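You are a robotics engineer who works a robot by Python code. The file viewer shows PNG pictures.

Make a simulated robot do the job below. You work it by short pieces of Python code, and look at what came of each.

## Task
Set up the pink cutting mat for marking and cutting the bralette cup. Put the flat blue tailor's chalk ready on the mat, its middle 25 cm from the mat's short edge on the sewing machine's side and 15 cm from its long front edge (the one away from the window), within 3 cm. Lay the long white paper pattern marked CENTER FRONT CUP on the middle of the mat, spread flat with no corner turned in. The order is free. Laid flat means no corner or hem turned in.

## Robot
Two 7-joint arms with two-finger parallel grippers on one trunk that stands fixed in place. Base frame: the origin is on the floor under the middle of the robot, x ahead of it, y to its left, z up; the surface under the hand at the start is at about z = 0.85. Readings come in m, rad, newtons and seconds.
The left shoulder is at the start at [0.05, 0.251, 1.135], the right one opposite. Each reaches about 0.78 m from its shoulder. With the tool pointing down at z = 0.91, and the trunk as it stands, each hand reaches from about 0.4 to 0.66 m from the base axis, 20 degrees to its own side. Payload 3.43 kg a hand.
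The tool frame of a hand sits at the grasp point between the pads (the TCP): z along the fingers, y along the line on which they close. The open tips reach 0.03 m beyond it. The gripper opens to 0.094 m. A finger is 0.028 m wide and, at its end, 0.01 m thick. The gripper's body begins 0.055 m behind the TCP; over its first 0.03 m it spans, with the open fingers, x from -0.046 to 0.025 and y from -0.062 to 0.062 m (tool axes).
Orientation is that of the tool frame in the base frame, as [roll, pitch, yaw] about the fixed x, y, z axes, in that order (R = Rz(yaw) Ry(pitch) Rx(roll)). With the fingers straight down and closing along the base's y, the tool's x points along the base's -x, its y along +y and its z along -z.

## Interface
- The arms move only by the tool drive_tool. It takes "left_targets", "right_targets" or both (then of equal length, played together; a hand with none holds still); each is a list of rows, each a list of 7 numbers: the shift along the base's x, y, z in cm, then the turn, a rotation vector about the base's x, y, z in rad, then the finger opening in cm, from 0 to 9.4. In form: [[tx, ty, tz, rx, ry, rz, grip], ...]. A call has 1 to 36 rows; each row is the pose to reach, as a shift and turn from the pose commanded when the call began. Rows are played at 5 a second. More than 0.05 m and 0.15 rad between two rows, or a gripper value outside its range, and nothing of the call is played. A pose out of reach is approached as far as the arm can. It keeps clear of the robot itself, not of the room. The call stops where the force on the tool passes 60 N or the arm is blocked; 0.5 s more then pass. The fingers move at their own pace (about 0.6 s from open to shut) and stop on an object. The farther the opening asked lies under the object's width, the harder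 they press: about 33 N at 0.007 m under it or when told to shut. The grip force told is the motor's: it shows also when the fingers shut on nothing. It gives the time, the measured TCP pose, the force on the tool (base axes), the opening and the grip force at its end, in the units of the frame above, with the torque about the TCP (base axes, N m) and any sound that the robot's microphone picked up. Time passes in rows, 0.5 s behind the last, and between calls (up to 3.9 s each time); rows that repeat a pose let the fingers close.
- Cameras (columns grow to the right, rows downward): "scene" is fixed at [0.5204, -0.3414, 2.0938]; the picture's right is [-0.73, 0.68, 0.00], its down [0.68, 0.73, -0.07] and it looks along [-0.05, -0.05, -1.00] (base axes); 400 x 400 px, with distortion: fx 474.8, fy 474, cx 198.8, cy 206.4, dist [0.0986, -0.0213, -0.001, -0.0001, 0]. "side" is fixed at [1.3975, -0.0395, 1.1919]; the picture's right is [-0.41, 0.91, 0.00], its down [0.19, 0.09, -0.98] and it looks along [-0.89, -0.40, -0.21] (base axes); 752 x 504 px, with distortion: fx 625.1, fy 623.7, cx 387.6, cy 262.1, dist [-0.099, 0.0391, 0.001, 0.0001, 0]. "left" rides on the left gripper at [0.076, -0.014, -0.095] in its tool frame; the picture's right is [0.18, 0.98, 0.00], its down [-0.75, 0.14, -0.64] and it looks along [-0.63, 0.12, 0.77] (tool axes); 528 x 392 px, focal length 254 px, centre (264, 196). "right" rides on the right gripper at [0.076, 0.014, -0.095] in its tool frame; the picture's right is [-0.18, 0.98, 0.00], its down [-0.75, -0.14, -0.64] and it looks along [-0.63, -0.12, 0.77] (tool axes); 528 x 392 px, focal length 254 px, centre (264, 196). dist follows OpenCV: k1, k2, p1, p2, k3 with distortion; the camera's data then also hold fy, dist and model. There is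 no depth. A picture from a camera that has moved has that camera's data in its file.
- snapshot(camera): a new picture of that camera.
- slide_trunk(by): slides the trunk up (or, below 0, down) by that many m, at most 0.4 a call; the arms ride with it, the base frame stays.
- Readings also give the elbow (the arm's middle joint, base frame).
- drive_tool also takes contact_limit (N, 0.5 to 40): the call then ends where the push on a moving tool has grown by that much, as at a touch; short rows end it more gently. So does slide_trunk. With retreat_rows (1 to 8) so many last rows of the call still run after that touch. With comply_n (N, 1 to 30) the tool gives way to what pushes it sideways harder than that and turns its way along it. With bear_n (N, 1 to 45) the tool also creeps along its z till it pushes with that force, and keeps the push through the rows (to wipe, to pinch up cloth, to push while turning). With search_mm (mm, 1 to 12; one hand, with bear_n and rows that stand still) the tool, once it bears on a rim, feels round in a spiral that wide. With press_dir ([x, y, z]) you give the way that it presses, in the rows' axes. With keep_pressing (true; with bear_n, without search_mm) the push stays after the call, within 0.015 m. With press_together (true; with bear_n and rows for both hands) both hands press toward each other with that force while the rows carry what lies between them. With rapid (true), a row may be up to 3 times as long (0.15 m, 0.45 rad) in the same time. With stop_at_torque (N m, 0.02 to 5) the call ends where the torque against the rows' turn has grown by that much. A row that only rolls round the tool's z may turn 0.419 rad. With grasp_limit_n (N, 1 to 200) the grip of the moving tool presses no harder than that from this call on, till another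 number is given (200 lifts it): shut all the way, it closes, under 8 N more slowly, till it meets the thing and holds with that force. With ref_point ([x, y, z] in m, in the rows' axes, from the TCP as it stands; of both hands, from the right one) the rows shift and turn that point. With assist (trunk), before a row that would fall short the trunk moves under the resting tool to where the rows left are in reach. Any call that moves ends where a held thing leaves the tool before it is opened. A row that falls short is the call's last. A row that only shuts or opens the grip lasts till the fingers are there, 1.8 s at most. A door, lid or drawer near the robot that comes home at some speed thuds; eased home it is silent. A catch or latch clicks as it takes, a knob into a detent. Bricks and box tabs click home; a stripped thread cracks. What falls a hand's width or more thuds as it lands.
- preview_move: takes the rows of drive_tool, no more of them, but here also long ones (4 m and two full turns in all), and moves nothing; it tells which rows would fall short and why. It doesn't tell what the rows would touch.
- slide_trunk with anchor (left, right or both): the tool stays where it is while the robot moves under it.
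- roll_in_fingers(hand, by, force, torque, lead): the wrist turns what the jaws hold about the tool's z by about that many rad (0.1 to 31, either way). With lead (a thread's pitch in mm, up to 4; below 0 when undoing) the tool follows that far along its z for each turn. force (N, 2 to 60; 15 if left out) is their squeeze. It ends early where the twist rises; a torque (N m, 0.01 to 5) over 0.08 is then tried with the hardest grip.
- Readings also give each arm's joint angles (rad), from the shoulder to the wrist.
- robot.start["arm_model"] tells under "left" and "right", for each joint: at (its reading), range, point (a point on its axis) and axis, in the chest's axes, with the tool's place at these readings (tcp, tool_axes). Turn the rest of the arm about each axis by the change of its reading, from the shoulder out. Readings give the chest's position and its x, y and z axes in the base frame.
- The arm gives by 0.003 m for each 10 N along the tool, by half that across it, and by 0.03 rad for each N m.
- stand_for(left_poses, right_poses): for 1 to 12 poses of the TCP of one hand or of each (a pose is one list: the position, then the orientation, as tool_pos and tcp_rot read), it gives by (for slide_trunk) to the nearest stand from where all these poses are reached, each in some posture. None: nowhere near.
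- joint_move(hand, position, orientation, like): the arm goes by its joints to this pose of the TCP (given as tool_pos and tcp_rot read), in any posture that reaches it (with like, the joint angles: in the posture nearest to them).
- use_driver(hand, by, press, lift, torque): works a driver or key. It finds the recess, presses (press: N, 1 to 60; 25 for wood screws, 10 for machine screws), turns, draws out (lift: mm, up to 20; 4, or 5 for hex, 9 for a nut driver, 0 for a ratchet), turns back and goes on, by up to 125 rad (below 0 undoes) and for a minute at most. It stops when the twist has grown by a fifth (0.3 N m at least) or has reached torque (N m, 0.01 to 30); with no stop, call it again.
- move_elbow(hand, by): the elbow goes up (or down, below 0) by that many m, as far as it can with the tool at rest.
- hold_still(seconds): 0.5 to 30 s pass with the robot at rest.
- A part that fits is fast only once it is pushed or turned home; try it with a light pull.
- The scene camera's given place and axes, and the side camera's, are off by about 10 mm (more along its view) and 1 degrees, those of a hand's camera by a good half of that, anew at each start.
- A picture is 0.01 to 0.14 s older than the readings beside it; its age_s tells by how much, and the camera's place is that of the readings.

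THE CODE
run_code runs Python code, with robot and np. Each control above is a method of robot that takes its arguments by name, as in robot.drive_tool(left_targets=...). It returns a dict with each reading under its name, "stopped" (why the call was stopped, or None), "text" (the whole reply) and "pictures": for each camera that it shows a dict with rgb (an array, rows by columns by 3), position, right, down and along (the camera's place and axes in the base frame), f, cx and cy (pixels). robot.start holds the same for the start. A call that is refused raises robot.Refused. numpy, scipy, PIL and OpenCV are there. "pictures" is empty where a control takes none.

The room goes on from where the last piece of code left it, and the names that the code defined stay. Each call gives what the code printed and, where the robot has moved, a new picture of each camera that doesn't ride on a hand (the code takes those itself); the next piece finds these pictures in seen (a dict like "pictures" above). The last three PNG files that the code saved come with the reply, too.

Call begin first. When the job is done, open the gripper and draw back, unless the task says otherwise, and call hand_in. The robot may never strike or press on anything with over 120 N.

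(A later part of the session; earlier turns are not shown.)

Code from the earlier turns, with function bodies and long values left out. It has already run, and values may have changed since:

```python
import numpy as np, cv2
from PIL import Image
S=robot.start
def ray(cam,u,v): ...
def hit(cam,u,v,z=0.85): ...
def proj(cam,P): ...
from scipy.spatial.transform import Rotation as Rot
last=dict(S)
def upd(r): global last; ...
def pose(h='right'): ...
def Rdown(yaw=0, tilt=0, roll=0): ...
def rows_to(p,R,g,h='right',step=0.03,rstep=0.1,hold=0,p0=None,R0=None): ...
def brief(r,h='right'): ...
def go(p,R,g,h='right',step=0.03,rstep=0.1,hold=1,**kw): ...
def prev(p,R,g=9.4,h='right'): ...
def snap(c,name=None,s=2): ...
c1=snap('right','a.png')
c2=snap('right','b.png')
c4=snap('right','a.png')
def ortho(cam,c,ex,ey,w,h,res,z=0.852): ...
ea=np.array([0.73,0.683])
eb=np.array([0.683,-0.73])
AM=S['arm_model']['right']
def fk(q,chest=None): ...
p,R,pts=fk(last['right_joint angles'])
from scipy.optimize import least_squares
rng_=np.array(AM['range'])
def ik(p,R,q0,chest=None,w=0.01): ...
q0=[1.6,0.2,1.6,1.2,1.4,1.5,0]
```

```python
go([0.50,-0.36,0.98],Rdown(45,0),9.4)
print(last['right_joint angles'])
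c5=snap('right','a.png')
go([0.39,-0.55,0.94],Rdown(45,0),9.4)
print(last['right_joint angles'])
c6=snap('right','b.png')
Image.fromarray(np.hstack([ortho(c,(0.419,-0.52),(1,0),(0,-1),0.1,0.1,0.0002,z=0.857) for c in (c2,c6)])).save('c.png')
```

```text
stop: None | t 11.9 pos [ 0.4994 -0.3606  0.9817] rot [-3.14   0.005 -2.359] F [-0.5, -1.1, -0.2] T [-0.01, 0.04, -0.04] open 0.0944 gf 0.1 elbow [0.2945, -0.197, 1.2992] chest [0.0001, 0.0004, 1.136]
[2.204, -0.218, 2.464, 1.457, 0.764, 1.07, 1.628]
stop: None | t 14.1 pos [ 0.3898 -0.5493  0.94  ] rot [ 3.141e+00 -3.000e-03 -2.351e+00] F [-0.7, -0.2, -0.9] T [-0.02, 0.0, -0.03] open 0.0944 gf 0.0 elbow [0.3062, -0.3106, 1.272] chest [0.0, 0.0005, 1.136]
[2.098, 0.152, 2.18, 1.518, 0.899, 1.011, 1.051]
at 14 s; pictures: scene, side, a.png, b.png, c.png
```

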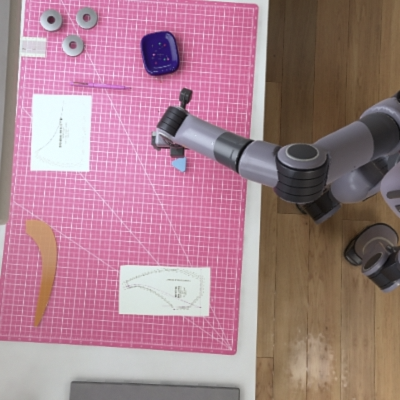

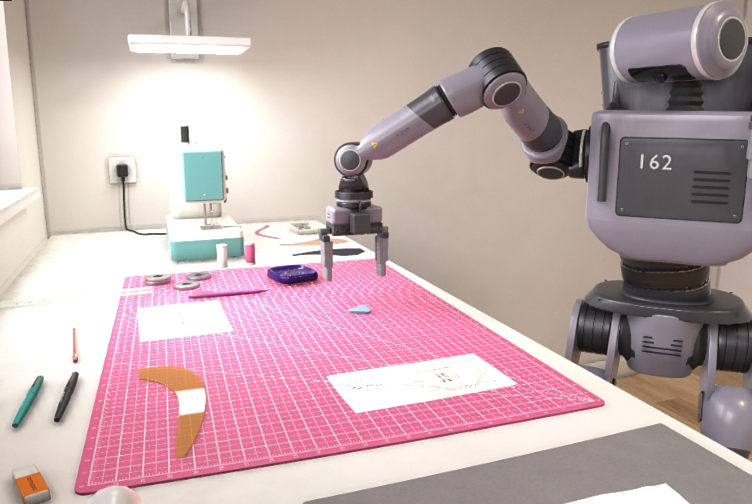

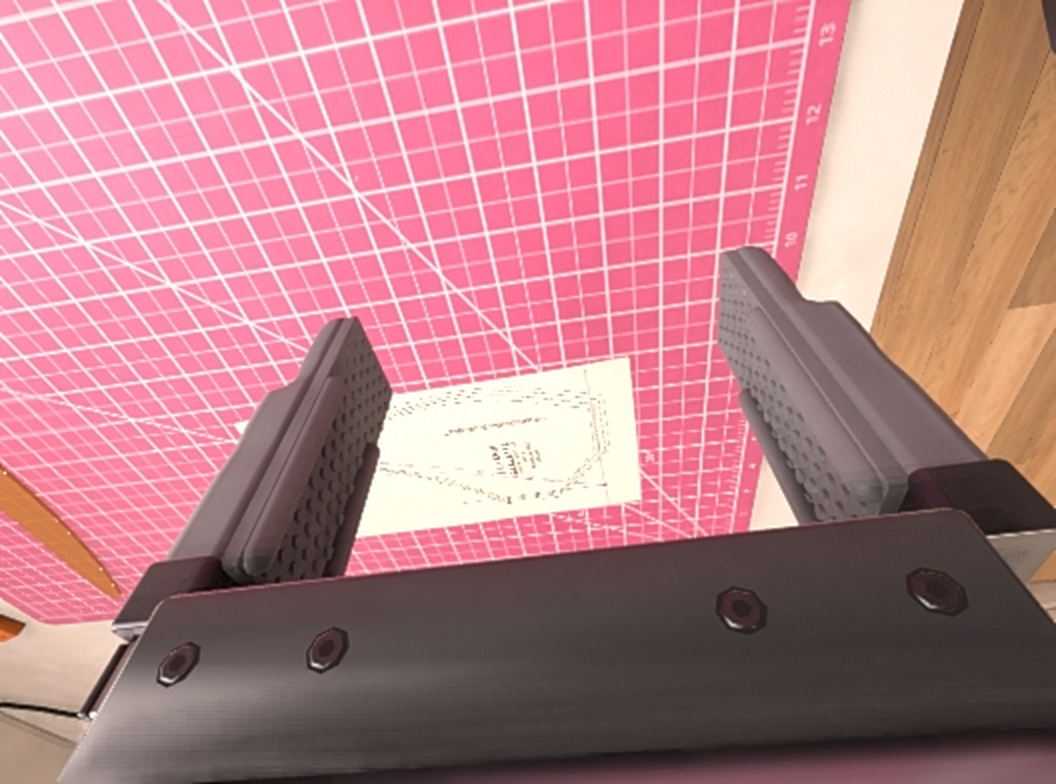

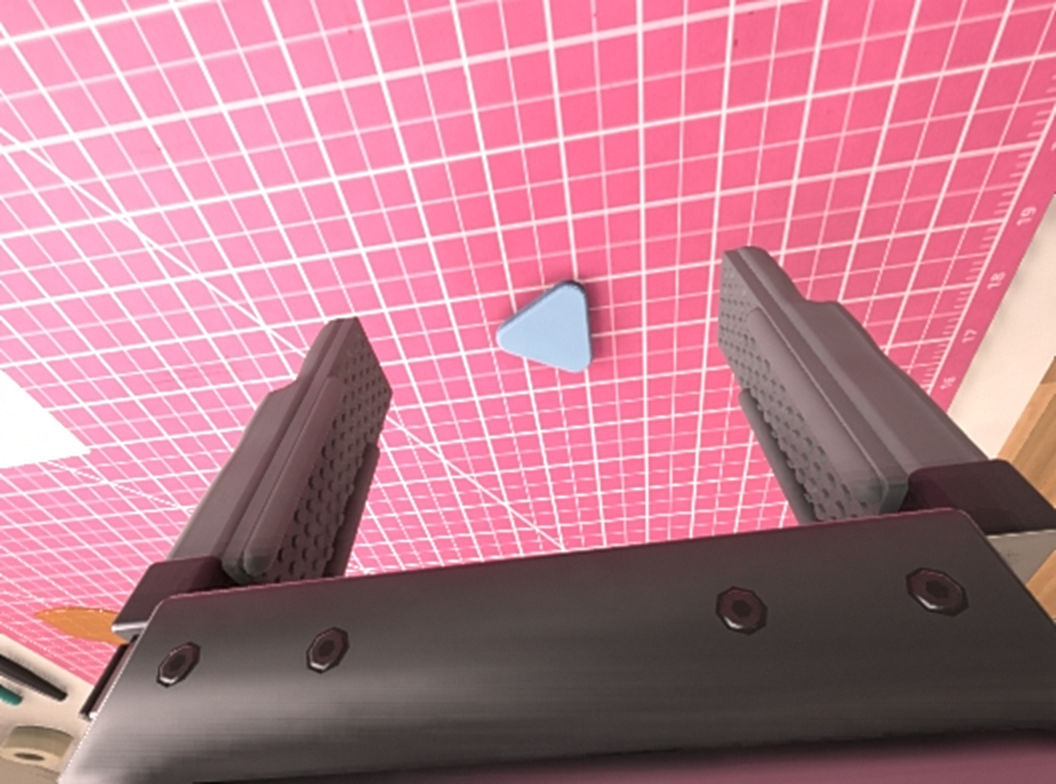

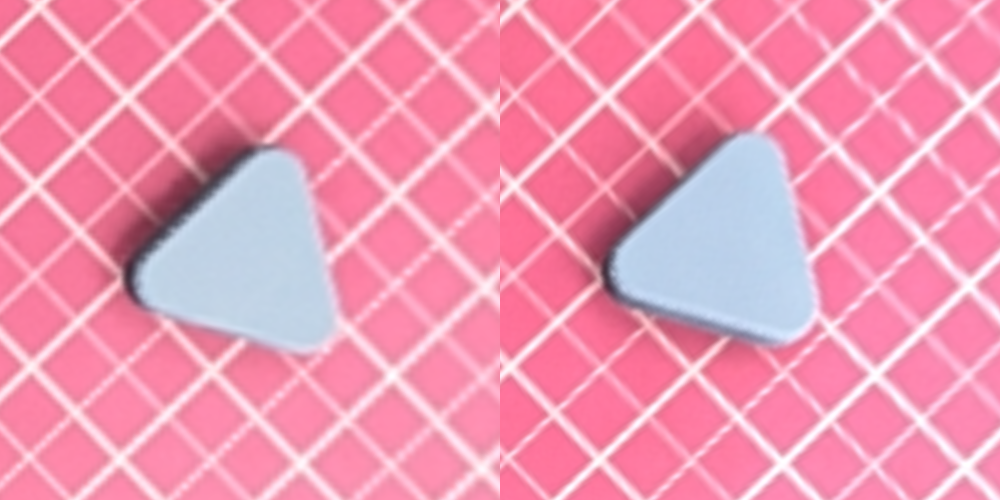

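```python
go([0.22,-0.60,1.02],Rdown(120,0),9.4)
c7=snap('right','a.png')
go([0.10,-0.68,1.02],Rdown(150,0),9.4)
c8=snap('right','b.png')
print(last['right_joint angles'])
```

```text
stop: None | t 17.5 pos [ 0.2195 -0.6005  1.0193] rot [-3.139e+00 -1.000e-03 -1.048e+00] F [0.8, 0.4, -0.5] T [0.01, -0.02, -0.01] open 0.0944 gf 0.0 elbow [0.174, -0.3713, 1.3807] chest [-0.0002, 0.0013, 1.1351]
stop: None | t 19.0 pos [ 0.1    -0.68    1.0196] rot [ 3.141e+00 -2.000e-03 -5.210e-01] F [-0.3, -0.2, 0.1] T [-0.01, -0.01, 0.02] open 0.0944 gf 0.1 elbow [0.1414, -0.4343, 1.352] chest [-0.0001, 0.0011, 1.1355]
[2.738, 0.588, 1.623, 1.59, 0.454, 0.993, -1.264]
at 19 s; pictures: scene, side, a.png, b.png
```

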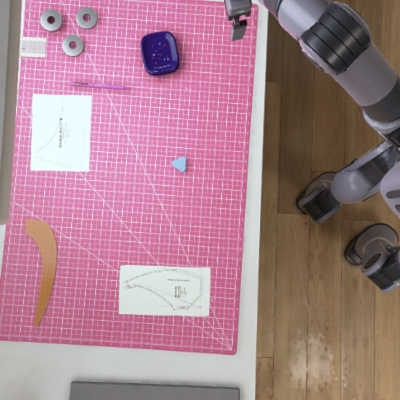

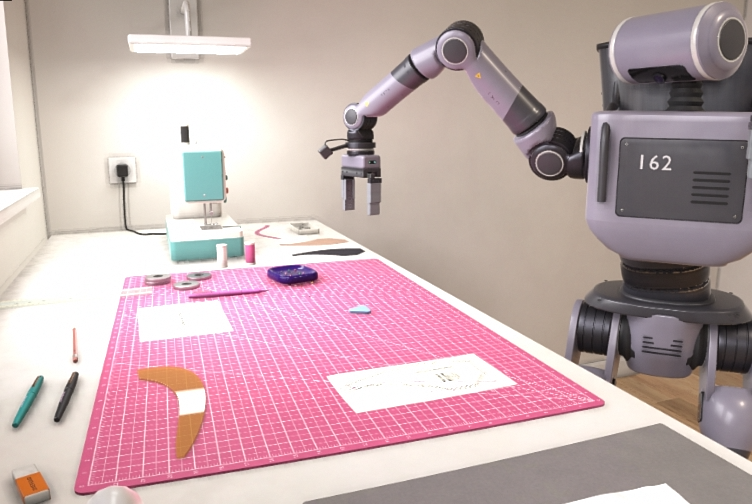

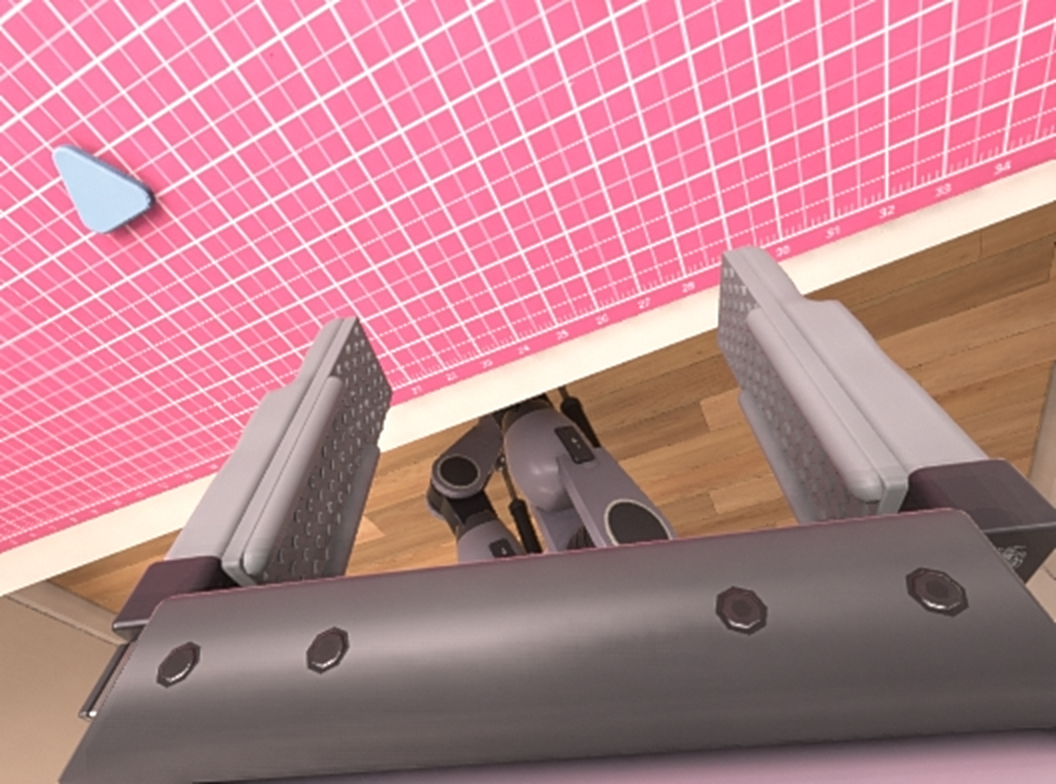

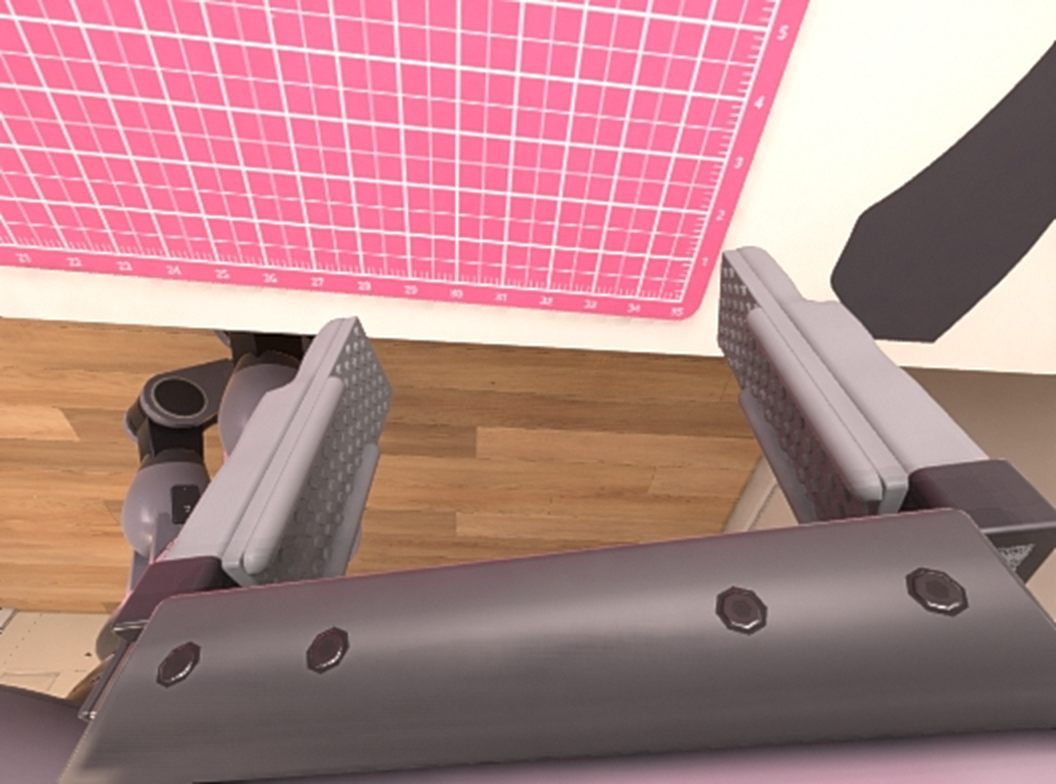

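```python
def H(c,u,v,z=0.852,s=2): return hit(c,(u+.5)/s-.5,(v+.5)/s-.5,z)
print('c8 grid 35,0',H(c8,682,300),' 21,0',H(c8,18,245),'35,5',H(c8,766,30))
print('c7 34,0',H(c7,1004,152),'25,0',H(c7,560,323))
print('c4 0,0?',H(c4,1056,88))
print('c5 13',H(c5,805,35),'c6 19',H(c6,1003,218))
th=np.radians(42.6);O=np.array([-0.028,-0.692])
def frame(th): return np.array([np.cos(th),np.sin(th)]),np.array([np.sin(th),-np.cos(th)])
ea,eb=frame(th)
def M(a,b): return O+a*ea+b*eb
def Minv(p): d=np.array(p)[:2]-O; return np.array([d@ea,d@eb])
def mview(c,a0,a1,b0,b1,res=0.0005,z=0.852,grid=True):
    # picture: right = -a (toward machine), down = -b (toward front)
    im=ortho(c,M((a0+a1)/2,(b0+b1)/2),-ea,-eb,a1-a0,b1-b0,res,z).copy()
    if grid:
        for i in range(36):
            for j in range(24):
                a=0.0127+0.0254*i;b=0.0127+0.0254*j
                cv2.circle(im,(int(round((a1-a)/res)),int(round((b1-b)/res))),2,(0,0,255),-1)
    return im
Image.fromarray(mview(c8,-0.05,0.45,-0.05,0.25)).save('a.png')
Image.fromarray(mview(c2,0.2,0.7,-0.05,0.4)).save('b.png')
Image.fromarray(mview(c4,0.5,0.95,-0.05,0.4)).save('c.png')
```

```text
c8 grid 35,0 [-0.01222766 -0.70280765  0.852     ]  21,0 [ 0.24904681 -0.446521    0.852     ] 35,5 [ 0.07860573 -0.79360274  0.852     ]
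c7 34,0 [ 0.00666778 -0.6843292   0.852     ] 25,0 [ 0.17232398 -0.52391602  0.852     ]
c4 0,0? [ 0.62970222 -0.08788794  0.852     ]
c5 13 [ 0.39366099 -0.31104594  0.852     ] c6 19 [ 0.2821835  -0.41146609  0.852     ]
at 19 s; pictures: a.png, b.png, c.png
```

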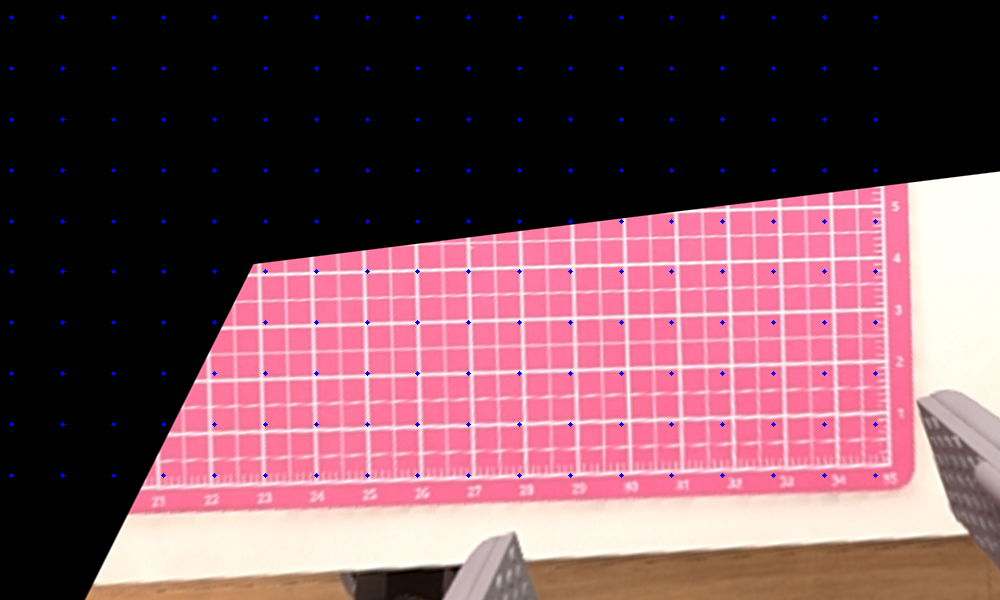

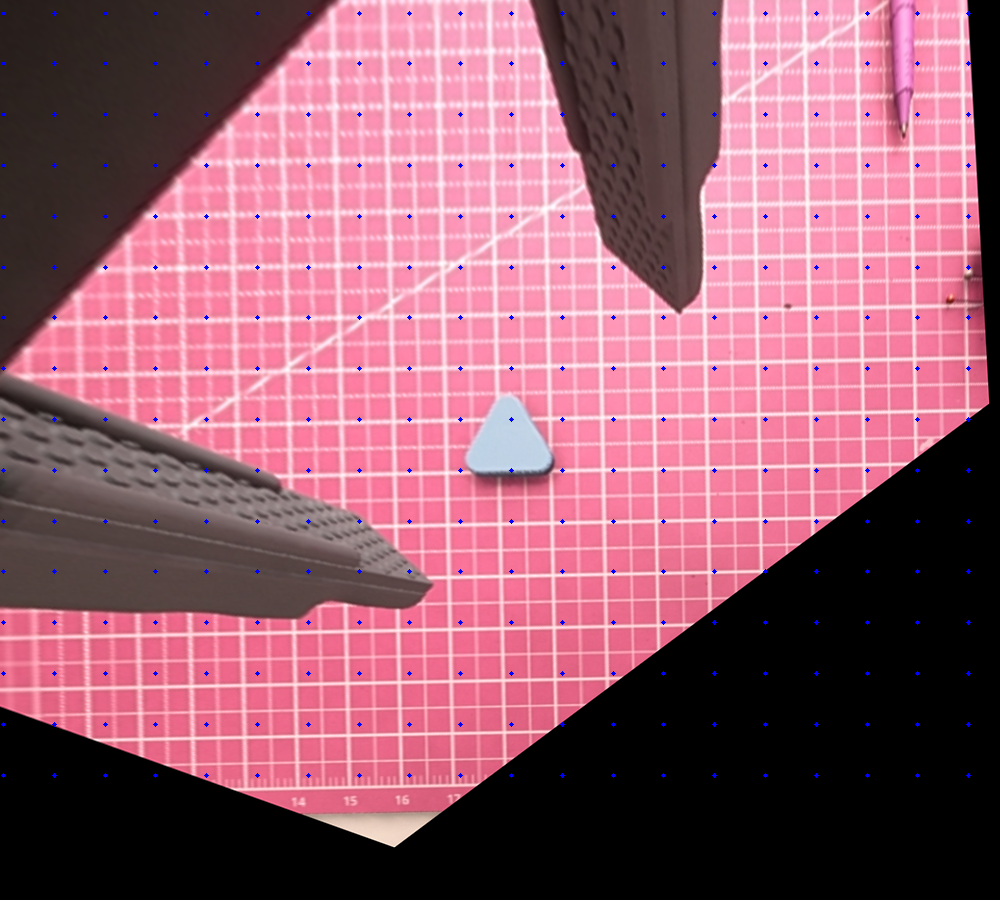

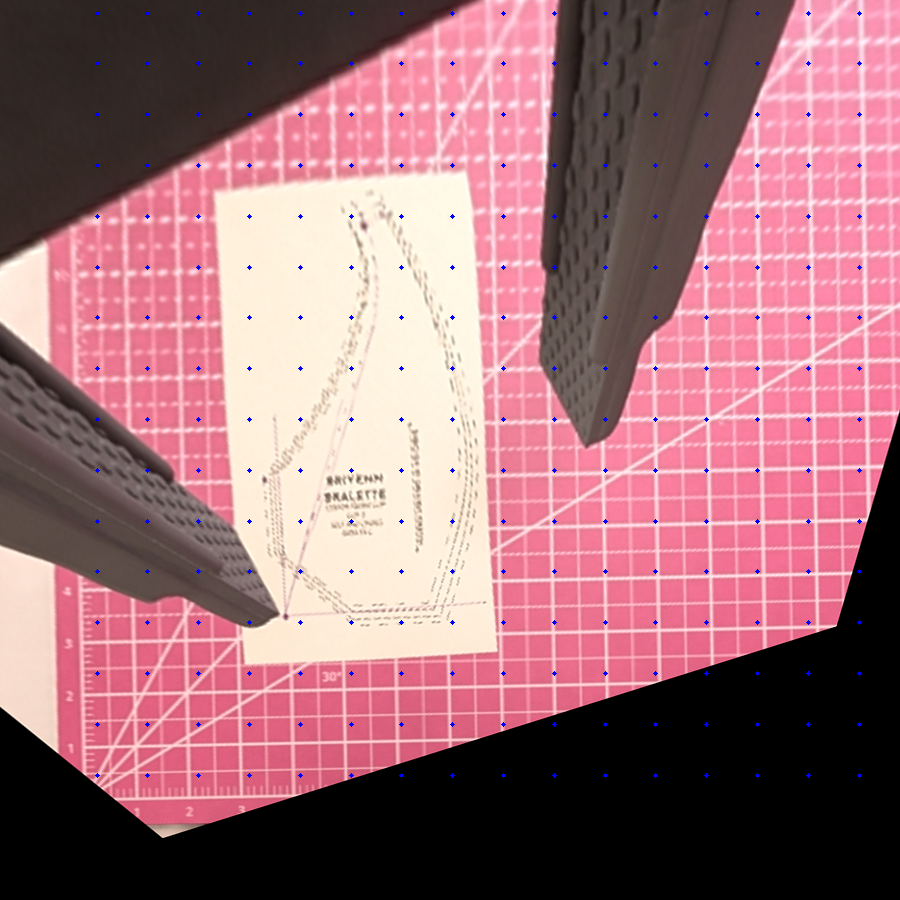

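```python
th=np.radians(43.8);O=np.array([-0.026,-0.703]);ea,eb=frame(th)
tg=M(0.25,0.15);print(tg)
go([*tg,0.95],Rdown(45,0),0)
c9=snap('right','a.png')
go([*tg,0.905],Rdown(45,0),0,hold=2)
r=go([*tg,0.87],Rdown(45,0),0,step=0.002,hold=0,contact_limit=3)
r=upd(robot.hold_still(seconds=1));brief(r)
c10=snap('right','b.png')
```

```text
[ 0.25826153 -0.63822824]
stop: None | t 23.3 pos [ 0.2594 -0.6387  0.9512] rot [ 3.138  0.    -2.364] F [0.5, -0.9, 0.3] T [-0.01, 0.01, -0.02] open 0.0 gf 25.3 elbow [0.2926, -0.3763, 1.2515] chest [0.0001, 0.0012, 1.1347]
stop: None | t 24.4 pos [ 0.2586 -0.6381  0.9053] rot [ 3.139  0.    -2.354] F [-0.8, -0.1, 0.4] T [0.02, -0.01, 0.02] open 0.0 gf 26.4 elbow [0.2949, -0.3858, 1.2327] chest [0.0001, 0.0011, 1.1347]
stop: stopped in row 13 (right hand): the force on the tool changed by as much as was asked; the commanded pose now lies on the row's line, as far along as the tool got | t 27.6 pos [ 0.2573 -0.6375  0.8828] rot [ 3.139  0.    -2.354] F [0.9, 0.4, -0.1] T [0.04, 0.02, -0.02] open 0.0 gf 25.5 elbow [0.2983, -0.3936, 1.2194] chest [0.0001, 0.0012, 1.1347]
stop: None | t 28.6 pos [ 0.2578 -0.6381  0.8827] rot [ 3.139  0.    -2.354] F [0.6, 0.2, 0.2] T [0.01, -0.02, 0.04] open 0.0 gf 25.5 elbow [0.2983, -0.3936, 1.2194] chest [0.0001, 0.0012, 1.1347]
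at 29 s; pictures: scene, side, a.png, b.png
```

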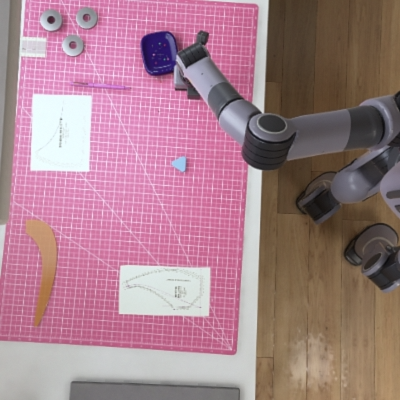

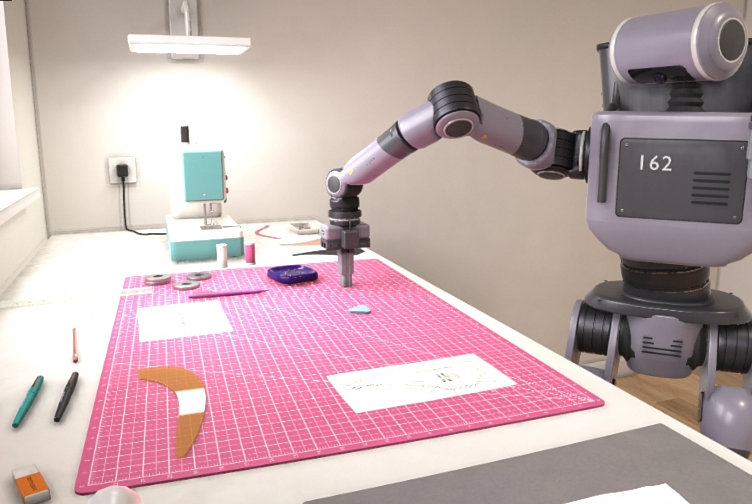

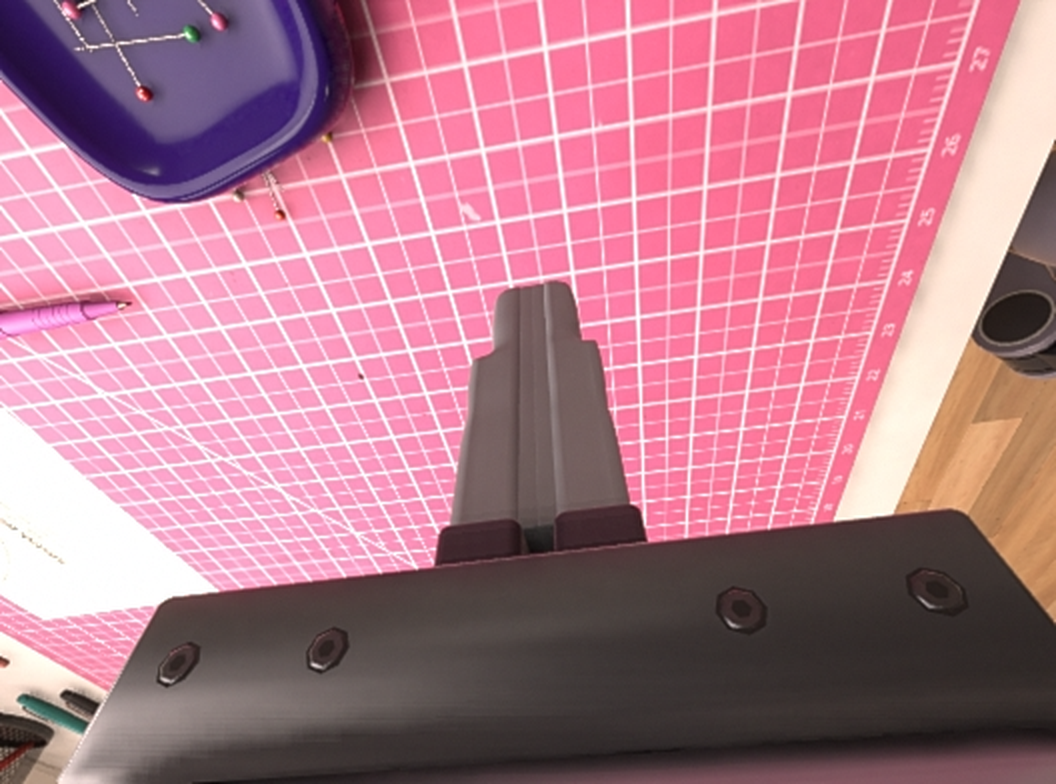

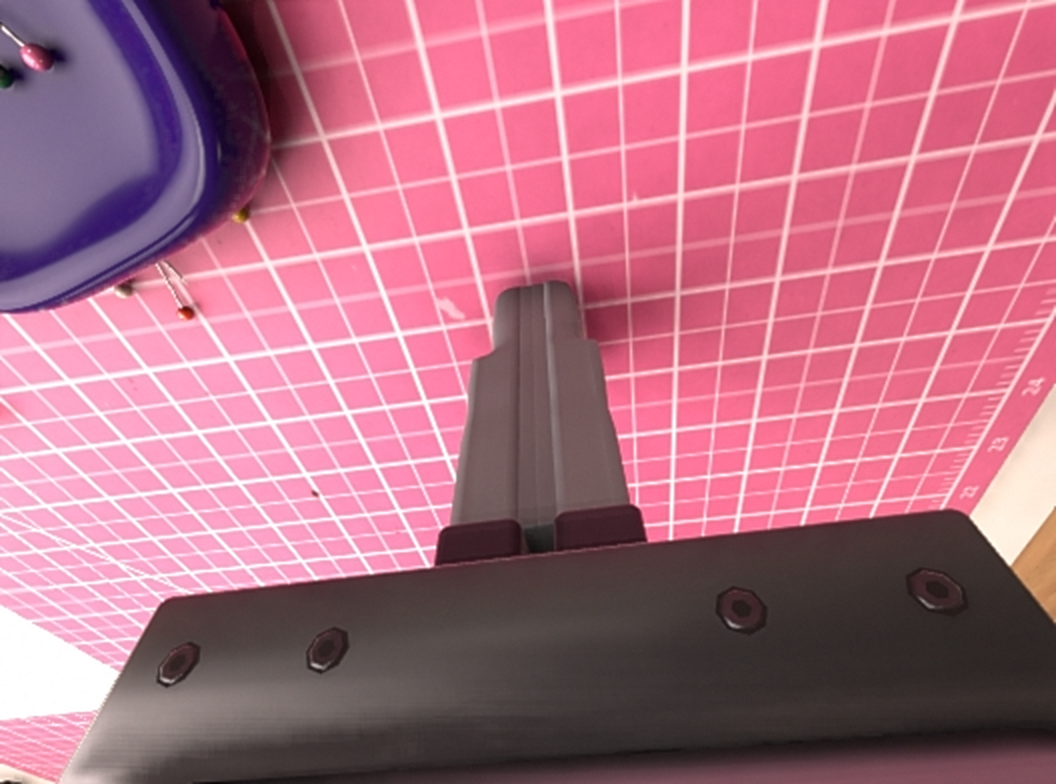

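```python
for i in range(3):
    r=upd(robot.drive_tool(right_targets=[[0,0,-0.07,0,0,0,0]]*4));brief(r)
    if r['right_ft_force'][2]>3:break
go([*tg,0.95],Rdown(45,0),0)
def pix(c,a1,b1,x,y,th0=np.radians(42.6),O0=np.array([-0.028,-0.692])):
    e1,e2=frame(th0);P=O0+(a1-x*0.0005)*e1+(b1-y*0.0005)*e2
    return proj(c,np.r_[P,0.852])[0]
obs=[]
for c,a1,b1,L in ((c8,.45,.25,[(35,0,889,464),(21,0,158,487),(35,5,884,206),(23,4,260,275)]),(c2,.7,.4,[(14,0,299,788),(16,0,401,788),(18,6,502,471),(22,9,707,309)]),(c4,.95,.4,[(0,0,86,800),(0,4,83,591),(3,0,242,797),(14,3,817,626)])):
    for i,j,x,y in L: obs.append((c,i,j,pix(c,a1,b1,x,y)))
def corr(c,x):
    R=np.array([c['right'],c['down'],c['along']]).T
    R2=R@Rot.from_rotvec(x[3:6]).as_matrix()
    d=dict(c);d['position']=np.array(c['position'])+R@x[:3];d['right'],d['down'],d['along']=R2.T
    return d
def G(m,i,j):
    e1,e2=frame(m[2]);return np.r_[m[:2]+(0.0127+0.0254*(35-i))*e1+(0.0127+0.0254*j)*e2,0.853]
def f(x):
    return np.r_[np.concatenate([proj(corr(c,x[3:]),G(x[:3],i,j))[0]-uv for c,i,j,uv in obs]),x[3:6]/0.005,x[6:9]/0.01]
s=least_squares(f,np.r_[O,th,np.zeros(6)]);print(s.x.round(4),np.degrees(s.x[2]),f(s.x).round(1))
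```

```text
stop: None | t 29.4 pos [ 0.2574 -0.6377  0.8827] rot [ 3.14   0.    -2.354] F [1.4, -1.8, 2.0] T [-0.06, -0.04, 0.0] open 0.0 gf 25.8 elbow [0.2983, -0.3936, 1.2194] chest [0.0001, 0.0013, 1.1347]
stop: None | t 30.3 pos [ 0.2574 -0.6378  0.8827] rot [ 3.139e+00  1.000e-03 -2.354e+00] F [1.4, 0.4, 5.9] T [-0.02, 0.0, 0.0] open 0.0 gf 25.7 elbow [0.2983, -0.3936, 1.2194] chest [-0.0, 0.0017, 1.1347]
stop: None | t 31.5 pos [ 0.2573 -0.6388  0.9491] rot [-3.139e+00  1.000e-03 -2.355e+00] F [-0.2, -0.4, -0.5] T [-0.01, 0.02, 0.0] open 0.0 gf 26.1 elbow [0.2972, -0.3759, 1.2509] chest [0.0002, 0.001, 1.1347]
[-2.540e-02 -6.998e-01  7.651e-01 -2.600e-03 -5.300e-03  3.400e-03
 -4.800e-03  7.000e-04  2.600e-03] 43.8387032572489 [ 0.1  1.2  0.7 -0.7  0.1  0.9 -0.8 -0.9  0.8 -0.6 -1.4 -0.3  0.5  0.5
  0.5  0.3  0.1 -0.3  0.4 -0.  -0.7 -0.1  0.1  0.2 -0.5 -1.1  0.7 -0.5
  0.1  0.3]
at 31 s; pictures: scene, side
```

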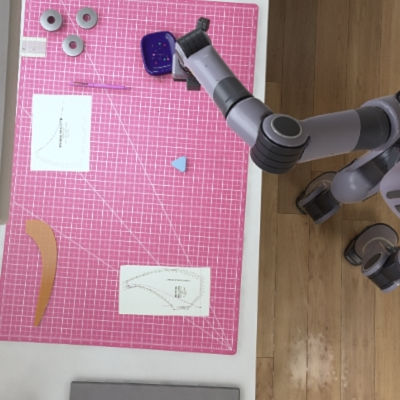

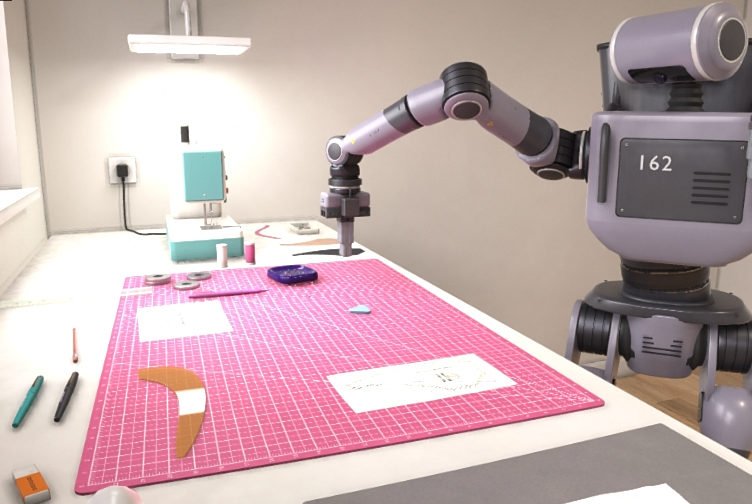

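```python
O=s.x[:2].copy();th=s.x[2];ea,eb=frame(th);CX=s.x[3:].copy()
ZM=0.853
def C(c): return corr(c,CX)
def chalk_c(c,z=0.859):
    im=ortho(C(c),(0.419,-0.52),(1,0),(0,1),0.1,0.1,0.0002,z).astype(int)
    m=((im[...,2]>im[...,0]+5)&(im[...,1]>120)).astype(np.uint8)
    n,l,st,ce=cv2.connectedComponentsWithStats(m);k=1+np.argmax(st[1:,4])
    return np.array([0.419,-0.52])-0.05+ce[k]*0.0002,st[k,4]*0.04
for z in (0.857,0.859,0.861):
    print(z,[ (chalk_c(c,z)[0].round(4)) for c in (c1,c2,c6,c7)])
go([0.416,-0.52,0.92],Rdown(45,0),6.5)
c11=snap('right','a.png')
Image.fromarray(mview(C(c11),0.35,0.55,0.08,0.28,res=0.00025,z=ZM)).save('b.png')
Image.fromarray(mview(C(c9),0.15,0.55,-0.02,0.35,z=ZM)).save('c.png')
print(chalk_c(c11))
```

```text
0.857 [array([ 0.4151, -0.5233]), array([ 0.4137, -0.5239]), array([ 0.4115, -0.5245]), array([ 0.4156, -0.5252])]
0.859 [array([ 0.4128, -0.5233]), array([ 0.4125, -0.5238]), array([ 0.4105, -0.5254]), array([ 0.4143, -0.5264])]
0.861 [array([ 0.4106, -0.5234]), array([ 0.4112, -0.5238]), array([ 0.4094, -0.5262]), array([ 0.4129, -0.5276])]
stop: None | t 33.4 pos [ 0.4148 -0.5177  0.9197] rot [-3.137e+00  1.000e-03 -2.355e+00] F [1.0, -0.1, 0.3] T [0.0, 0.0, 0.01] open 0.0648 gf 0.0 elbow [0.3325, -0.2639, 1.2234] chest [-0.0, 0.0011, 1.1353]
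(array([ 0.4110821, -0.5263995]), np.float64(1018.08))
at 33 s; pictures: scene, side, a.png, b.png, c.png
```

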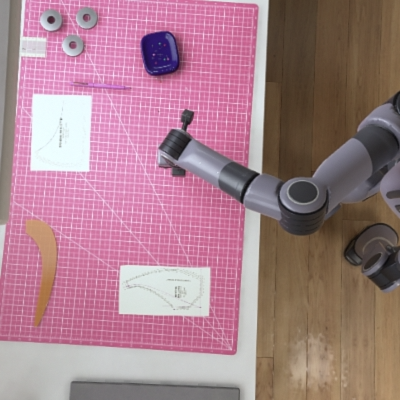

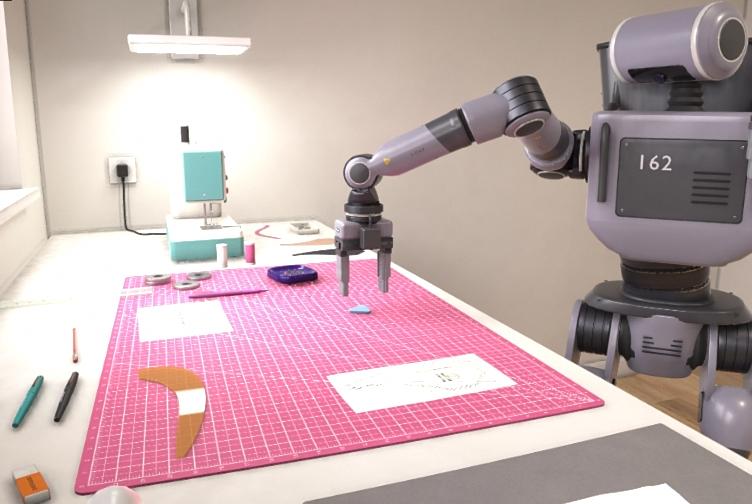

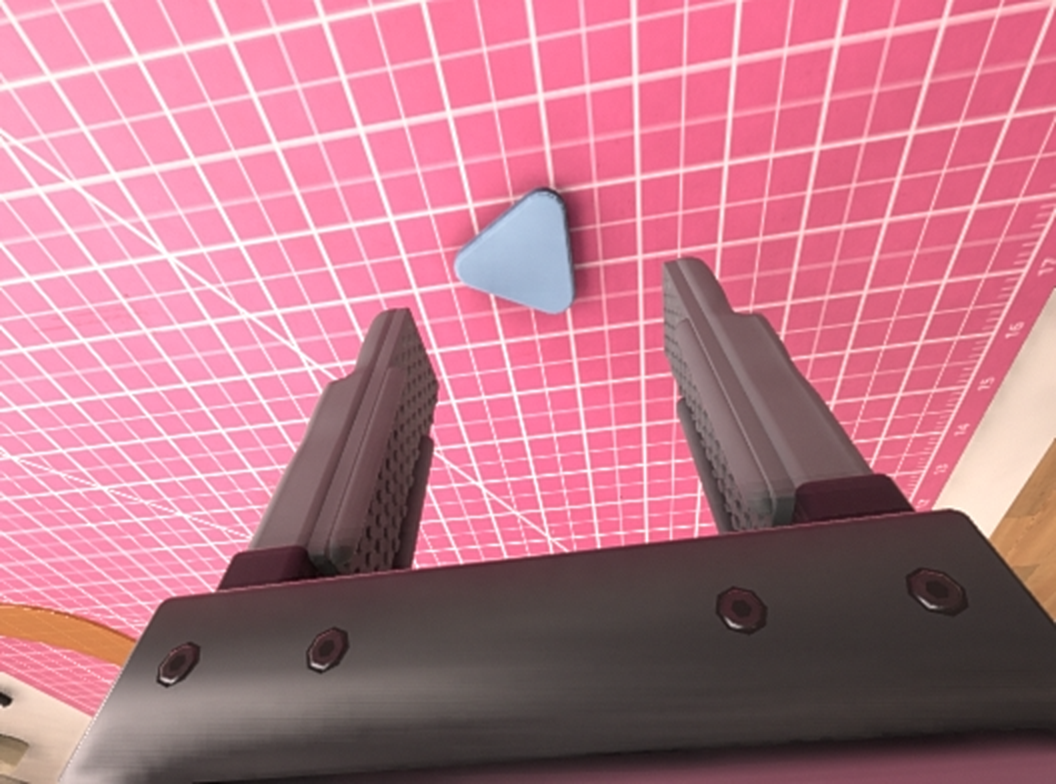

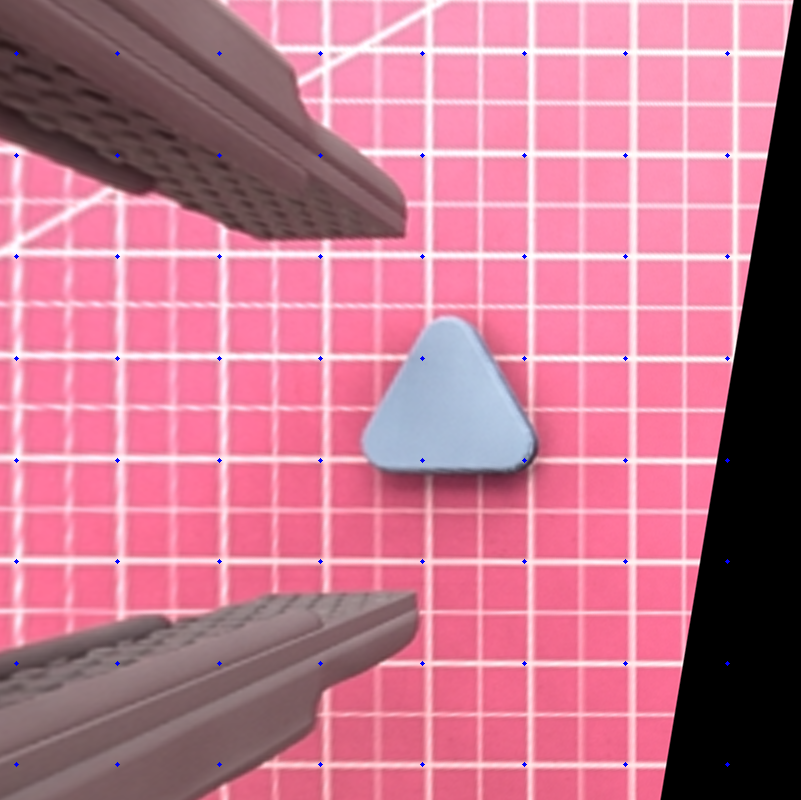

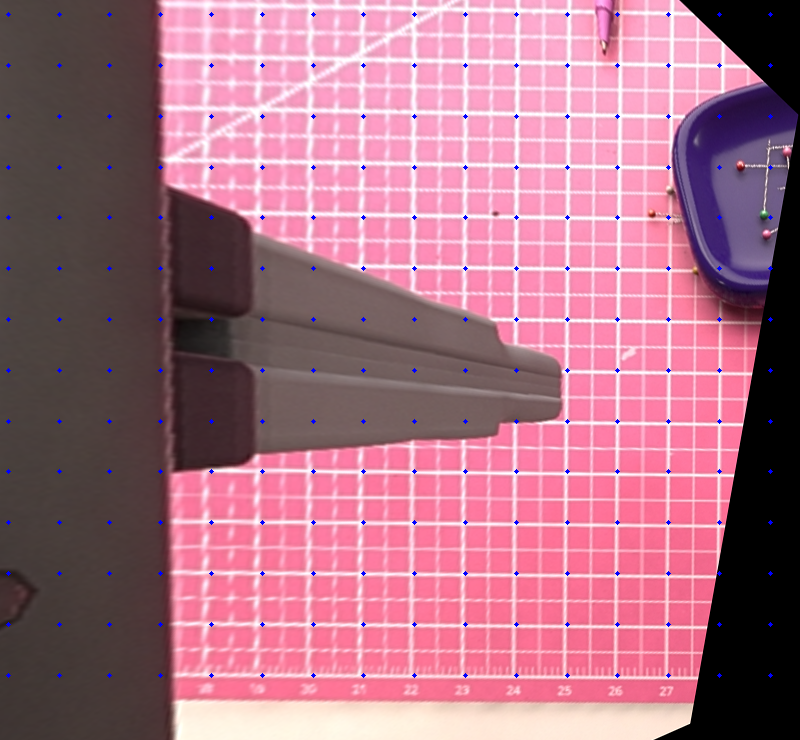

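```python
gp=np.array([0.412,-0.5255])+0.004*eb
go([*gp,0.90],Rdown(44,0),6.5,hold=2)
go([*gp,0.8842],Rdown(44,0),6.5,step=0.004,hold=2,contact_limit=4)
snap('right','a.png')
r=upd(robot.drive_tool(right_targets=[[0,0,0,0,0,0,0]]*6,grasp_limit_n=10));brief(r)
c12=snap('right','b.png')
```

```text
stop: None | t 34.1 pos [ 0.4153 -0.5303  0.9008] rot [ 3.139  0.    -2.371] F [0.1, 0.1, 0.0] T [-0.05, -0.01, -0.03] open 0.0648 gf 0.1 elbow [0.3388, -0.2815, 1.2096] chest [-0.0, 0.0014, 1.1353]
stop: None | t 35.6 pos [ 0.4156 -0.5274  0.8842] rot [ 3.141  0.    -2.379] F [-0.4, -0.4, 1.3] T [-0.01, -0.02, -0.02] open 0.0648 gf 0.0 elbow [0.3399, -0.2804, 1.1987] chest [0.0001, 0.0012, 1.1353]
stop: None | t 39.2 pos [ 0.4155 -0.5276  0.8842] rot [ 3.141  0.    -2.379] F [0.4, 0.7, 1.0] T [0.01, 0.01, -0.02] open 0.0373 gf 7.9 elbow [0.3399, -0.2804, 1.1987] chest [0.0001, 0.0012, 1.1353]
at 39 s; pictures: scene, side, a.png, b.png
```

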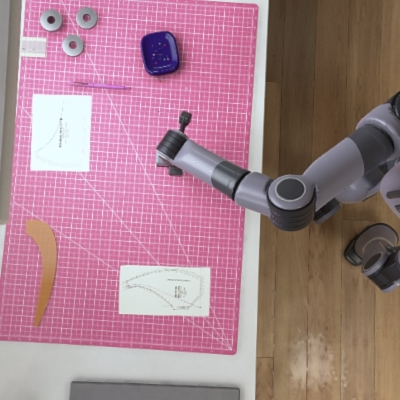

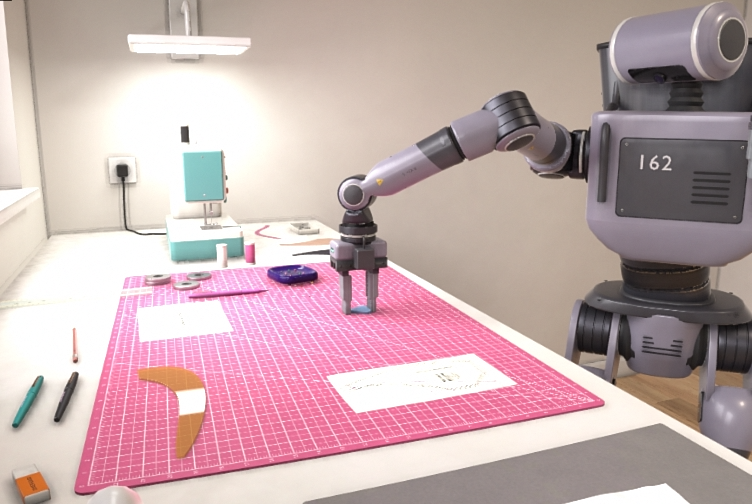

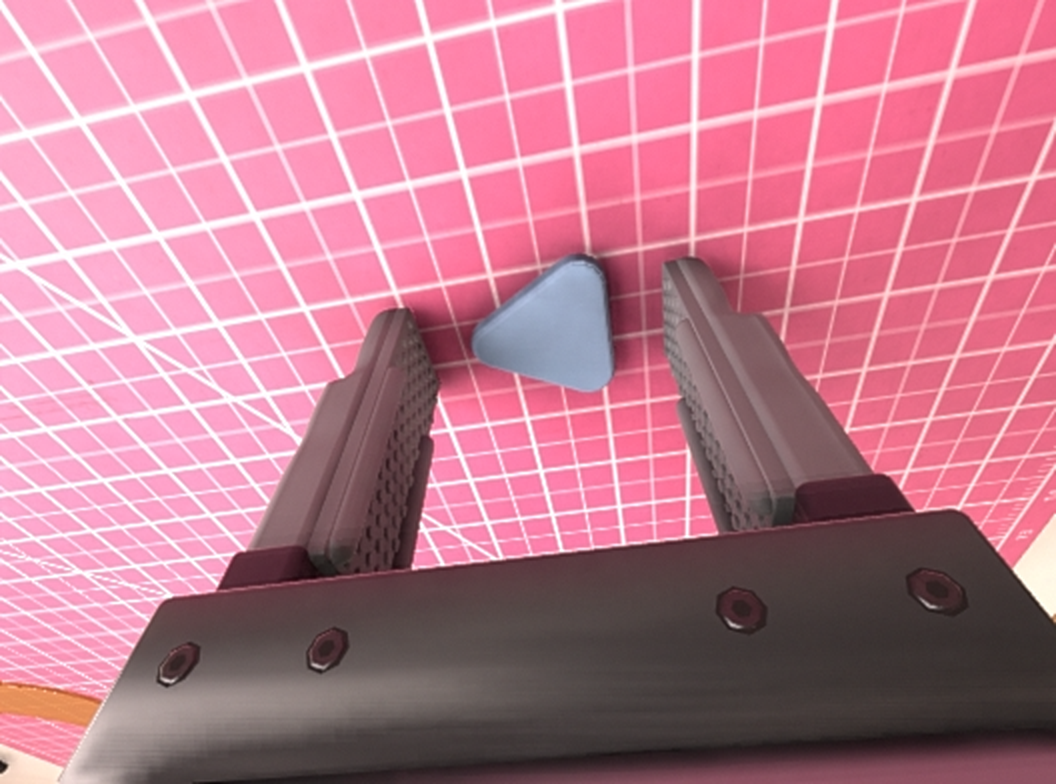

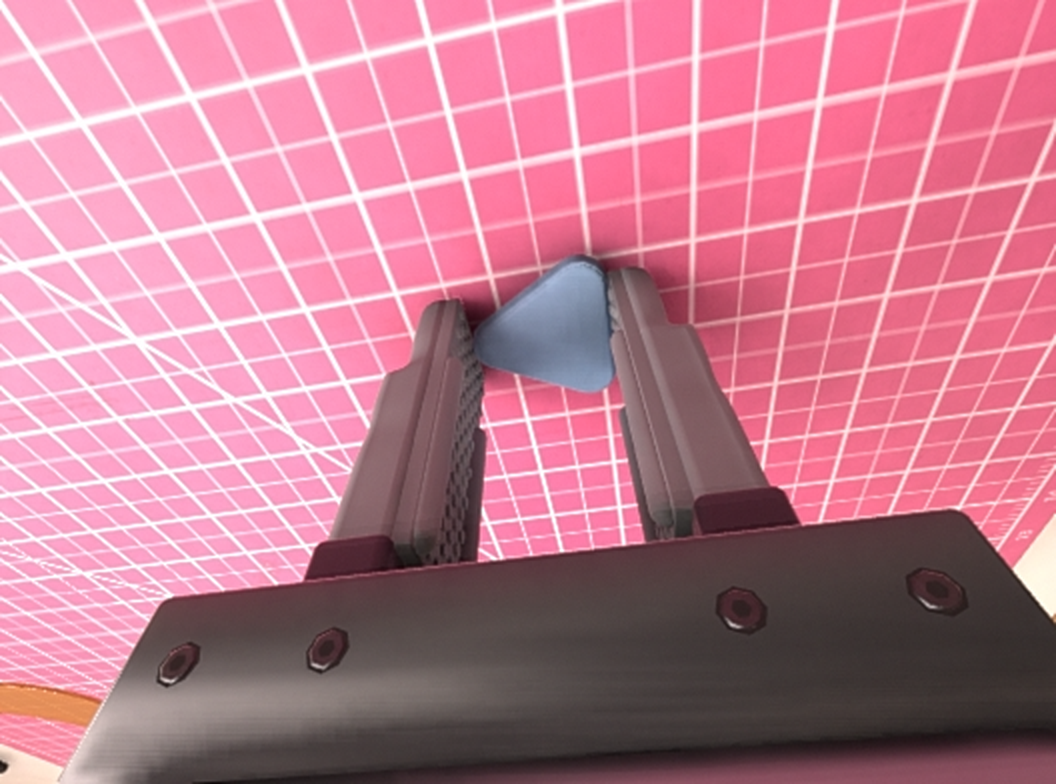

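```python
go([*gp,0.905],Rdown(44,0),0,step=0.007)
snap('right','a.png')
if last['right_opening']>0.03:
    tp=M(0.25,0.153)
    go([*tp,0.905],Rdown(44,0),0,step=0.015,hold=2)
    snap('right','b.png')
```

```text
stop: None | t 40.2 pos [ 0.4162 -0.5288  0.9036] rot [ 3.140e+00  1.000e-03 -2.371e+00] F [-0.2, 0.4, 0.4] T [-0.01, 0.03, 0.0] open 0.0378 gf 0.1 elbow [0.3377, -0.2776, 1.2096] chest [0.0001, 0.0012, 1.1353]
stop: stopped in row 2 (right hand): the held thing left the tool; the commanded pose is now the measured one | t 41.7 pos [ 0.4158 -0.5291  0.9038] rot [ 3.139  0.    -2.375] F [0.1, 0.0, 0.4] T [0.0, -0.01, -0.05] open 0.029 gf 0.1 elbow [0.3377, -0.2776, 1.2096] chest [0.0001, 0.0012, 1.1353]
at 42 s; pictures: scene, side, a.png, b.png
```

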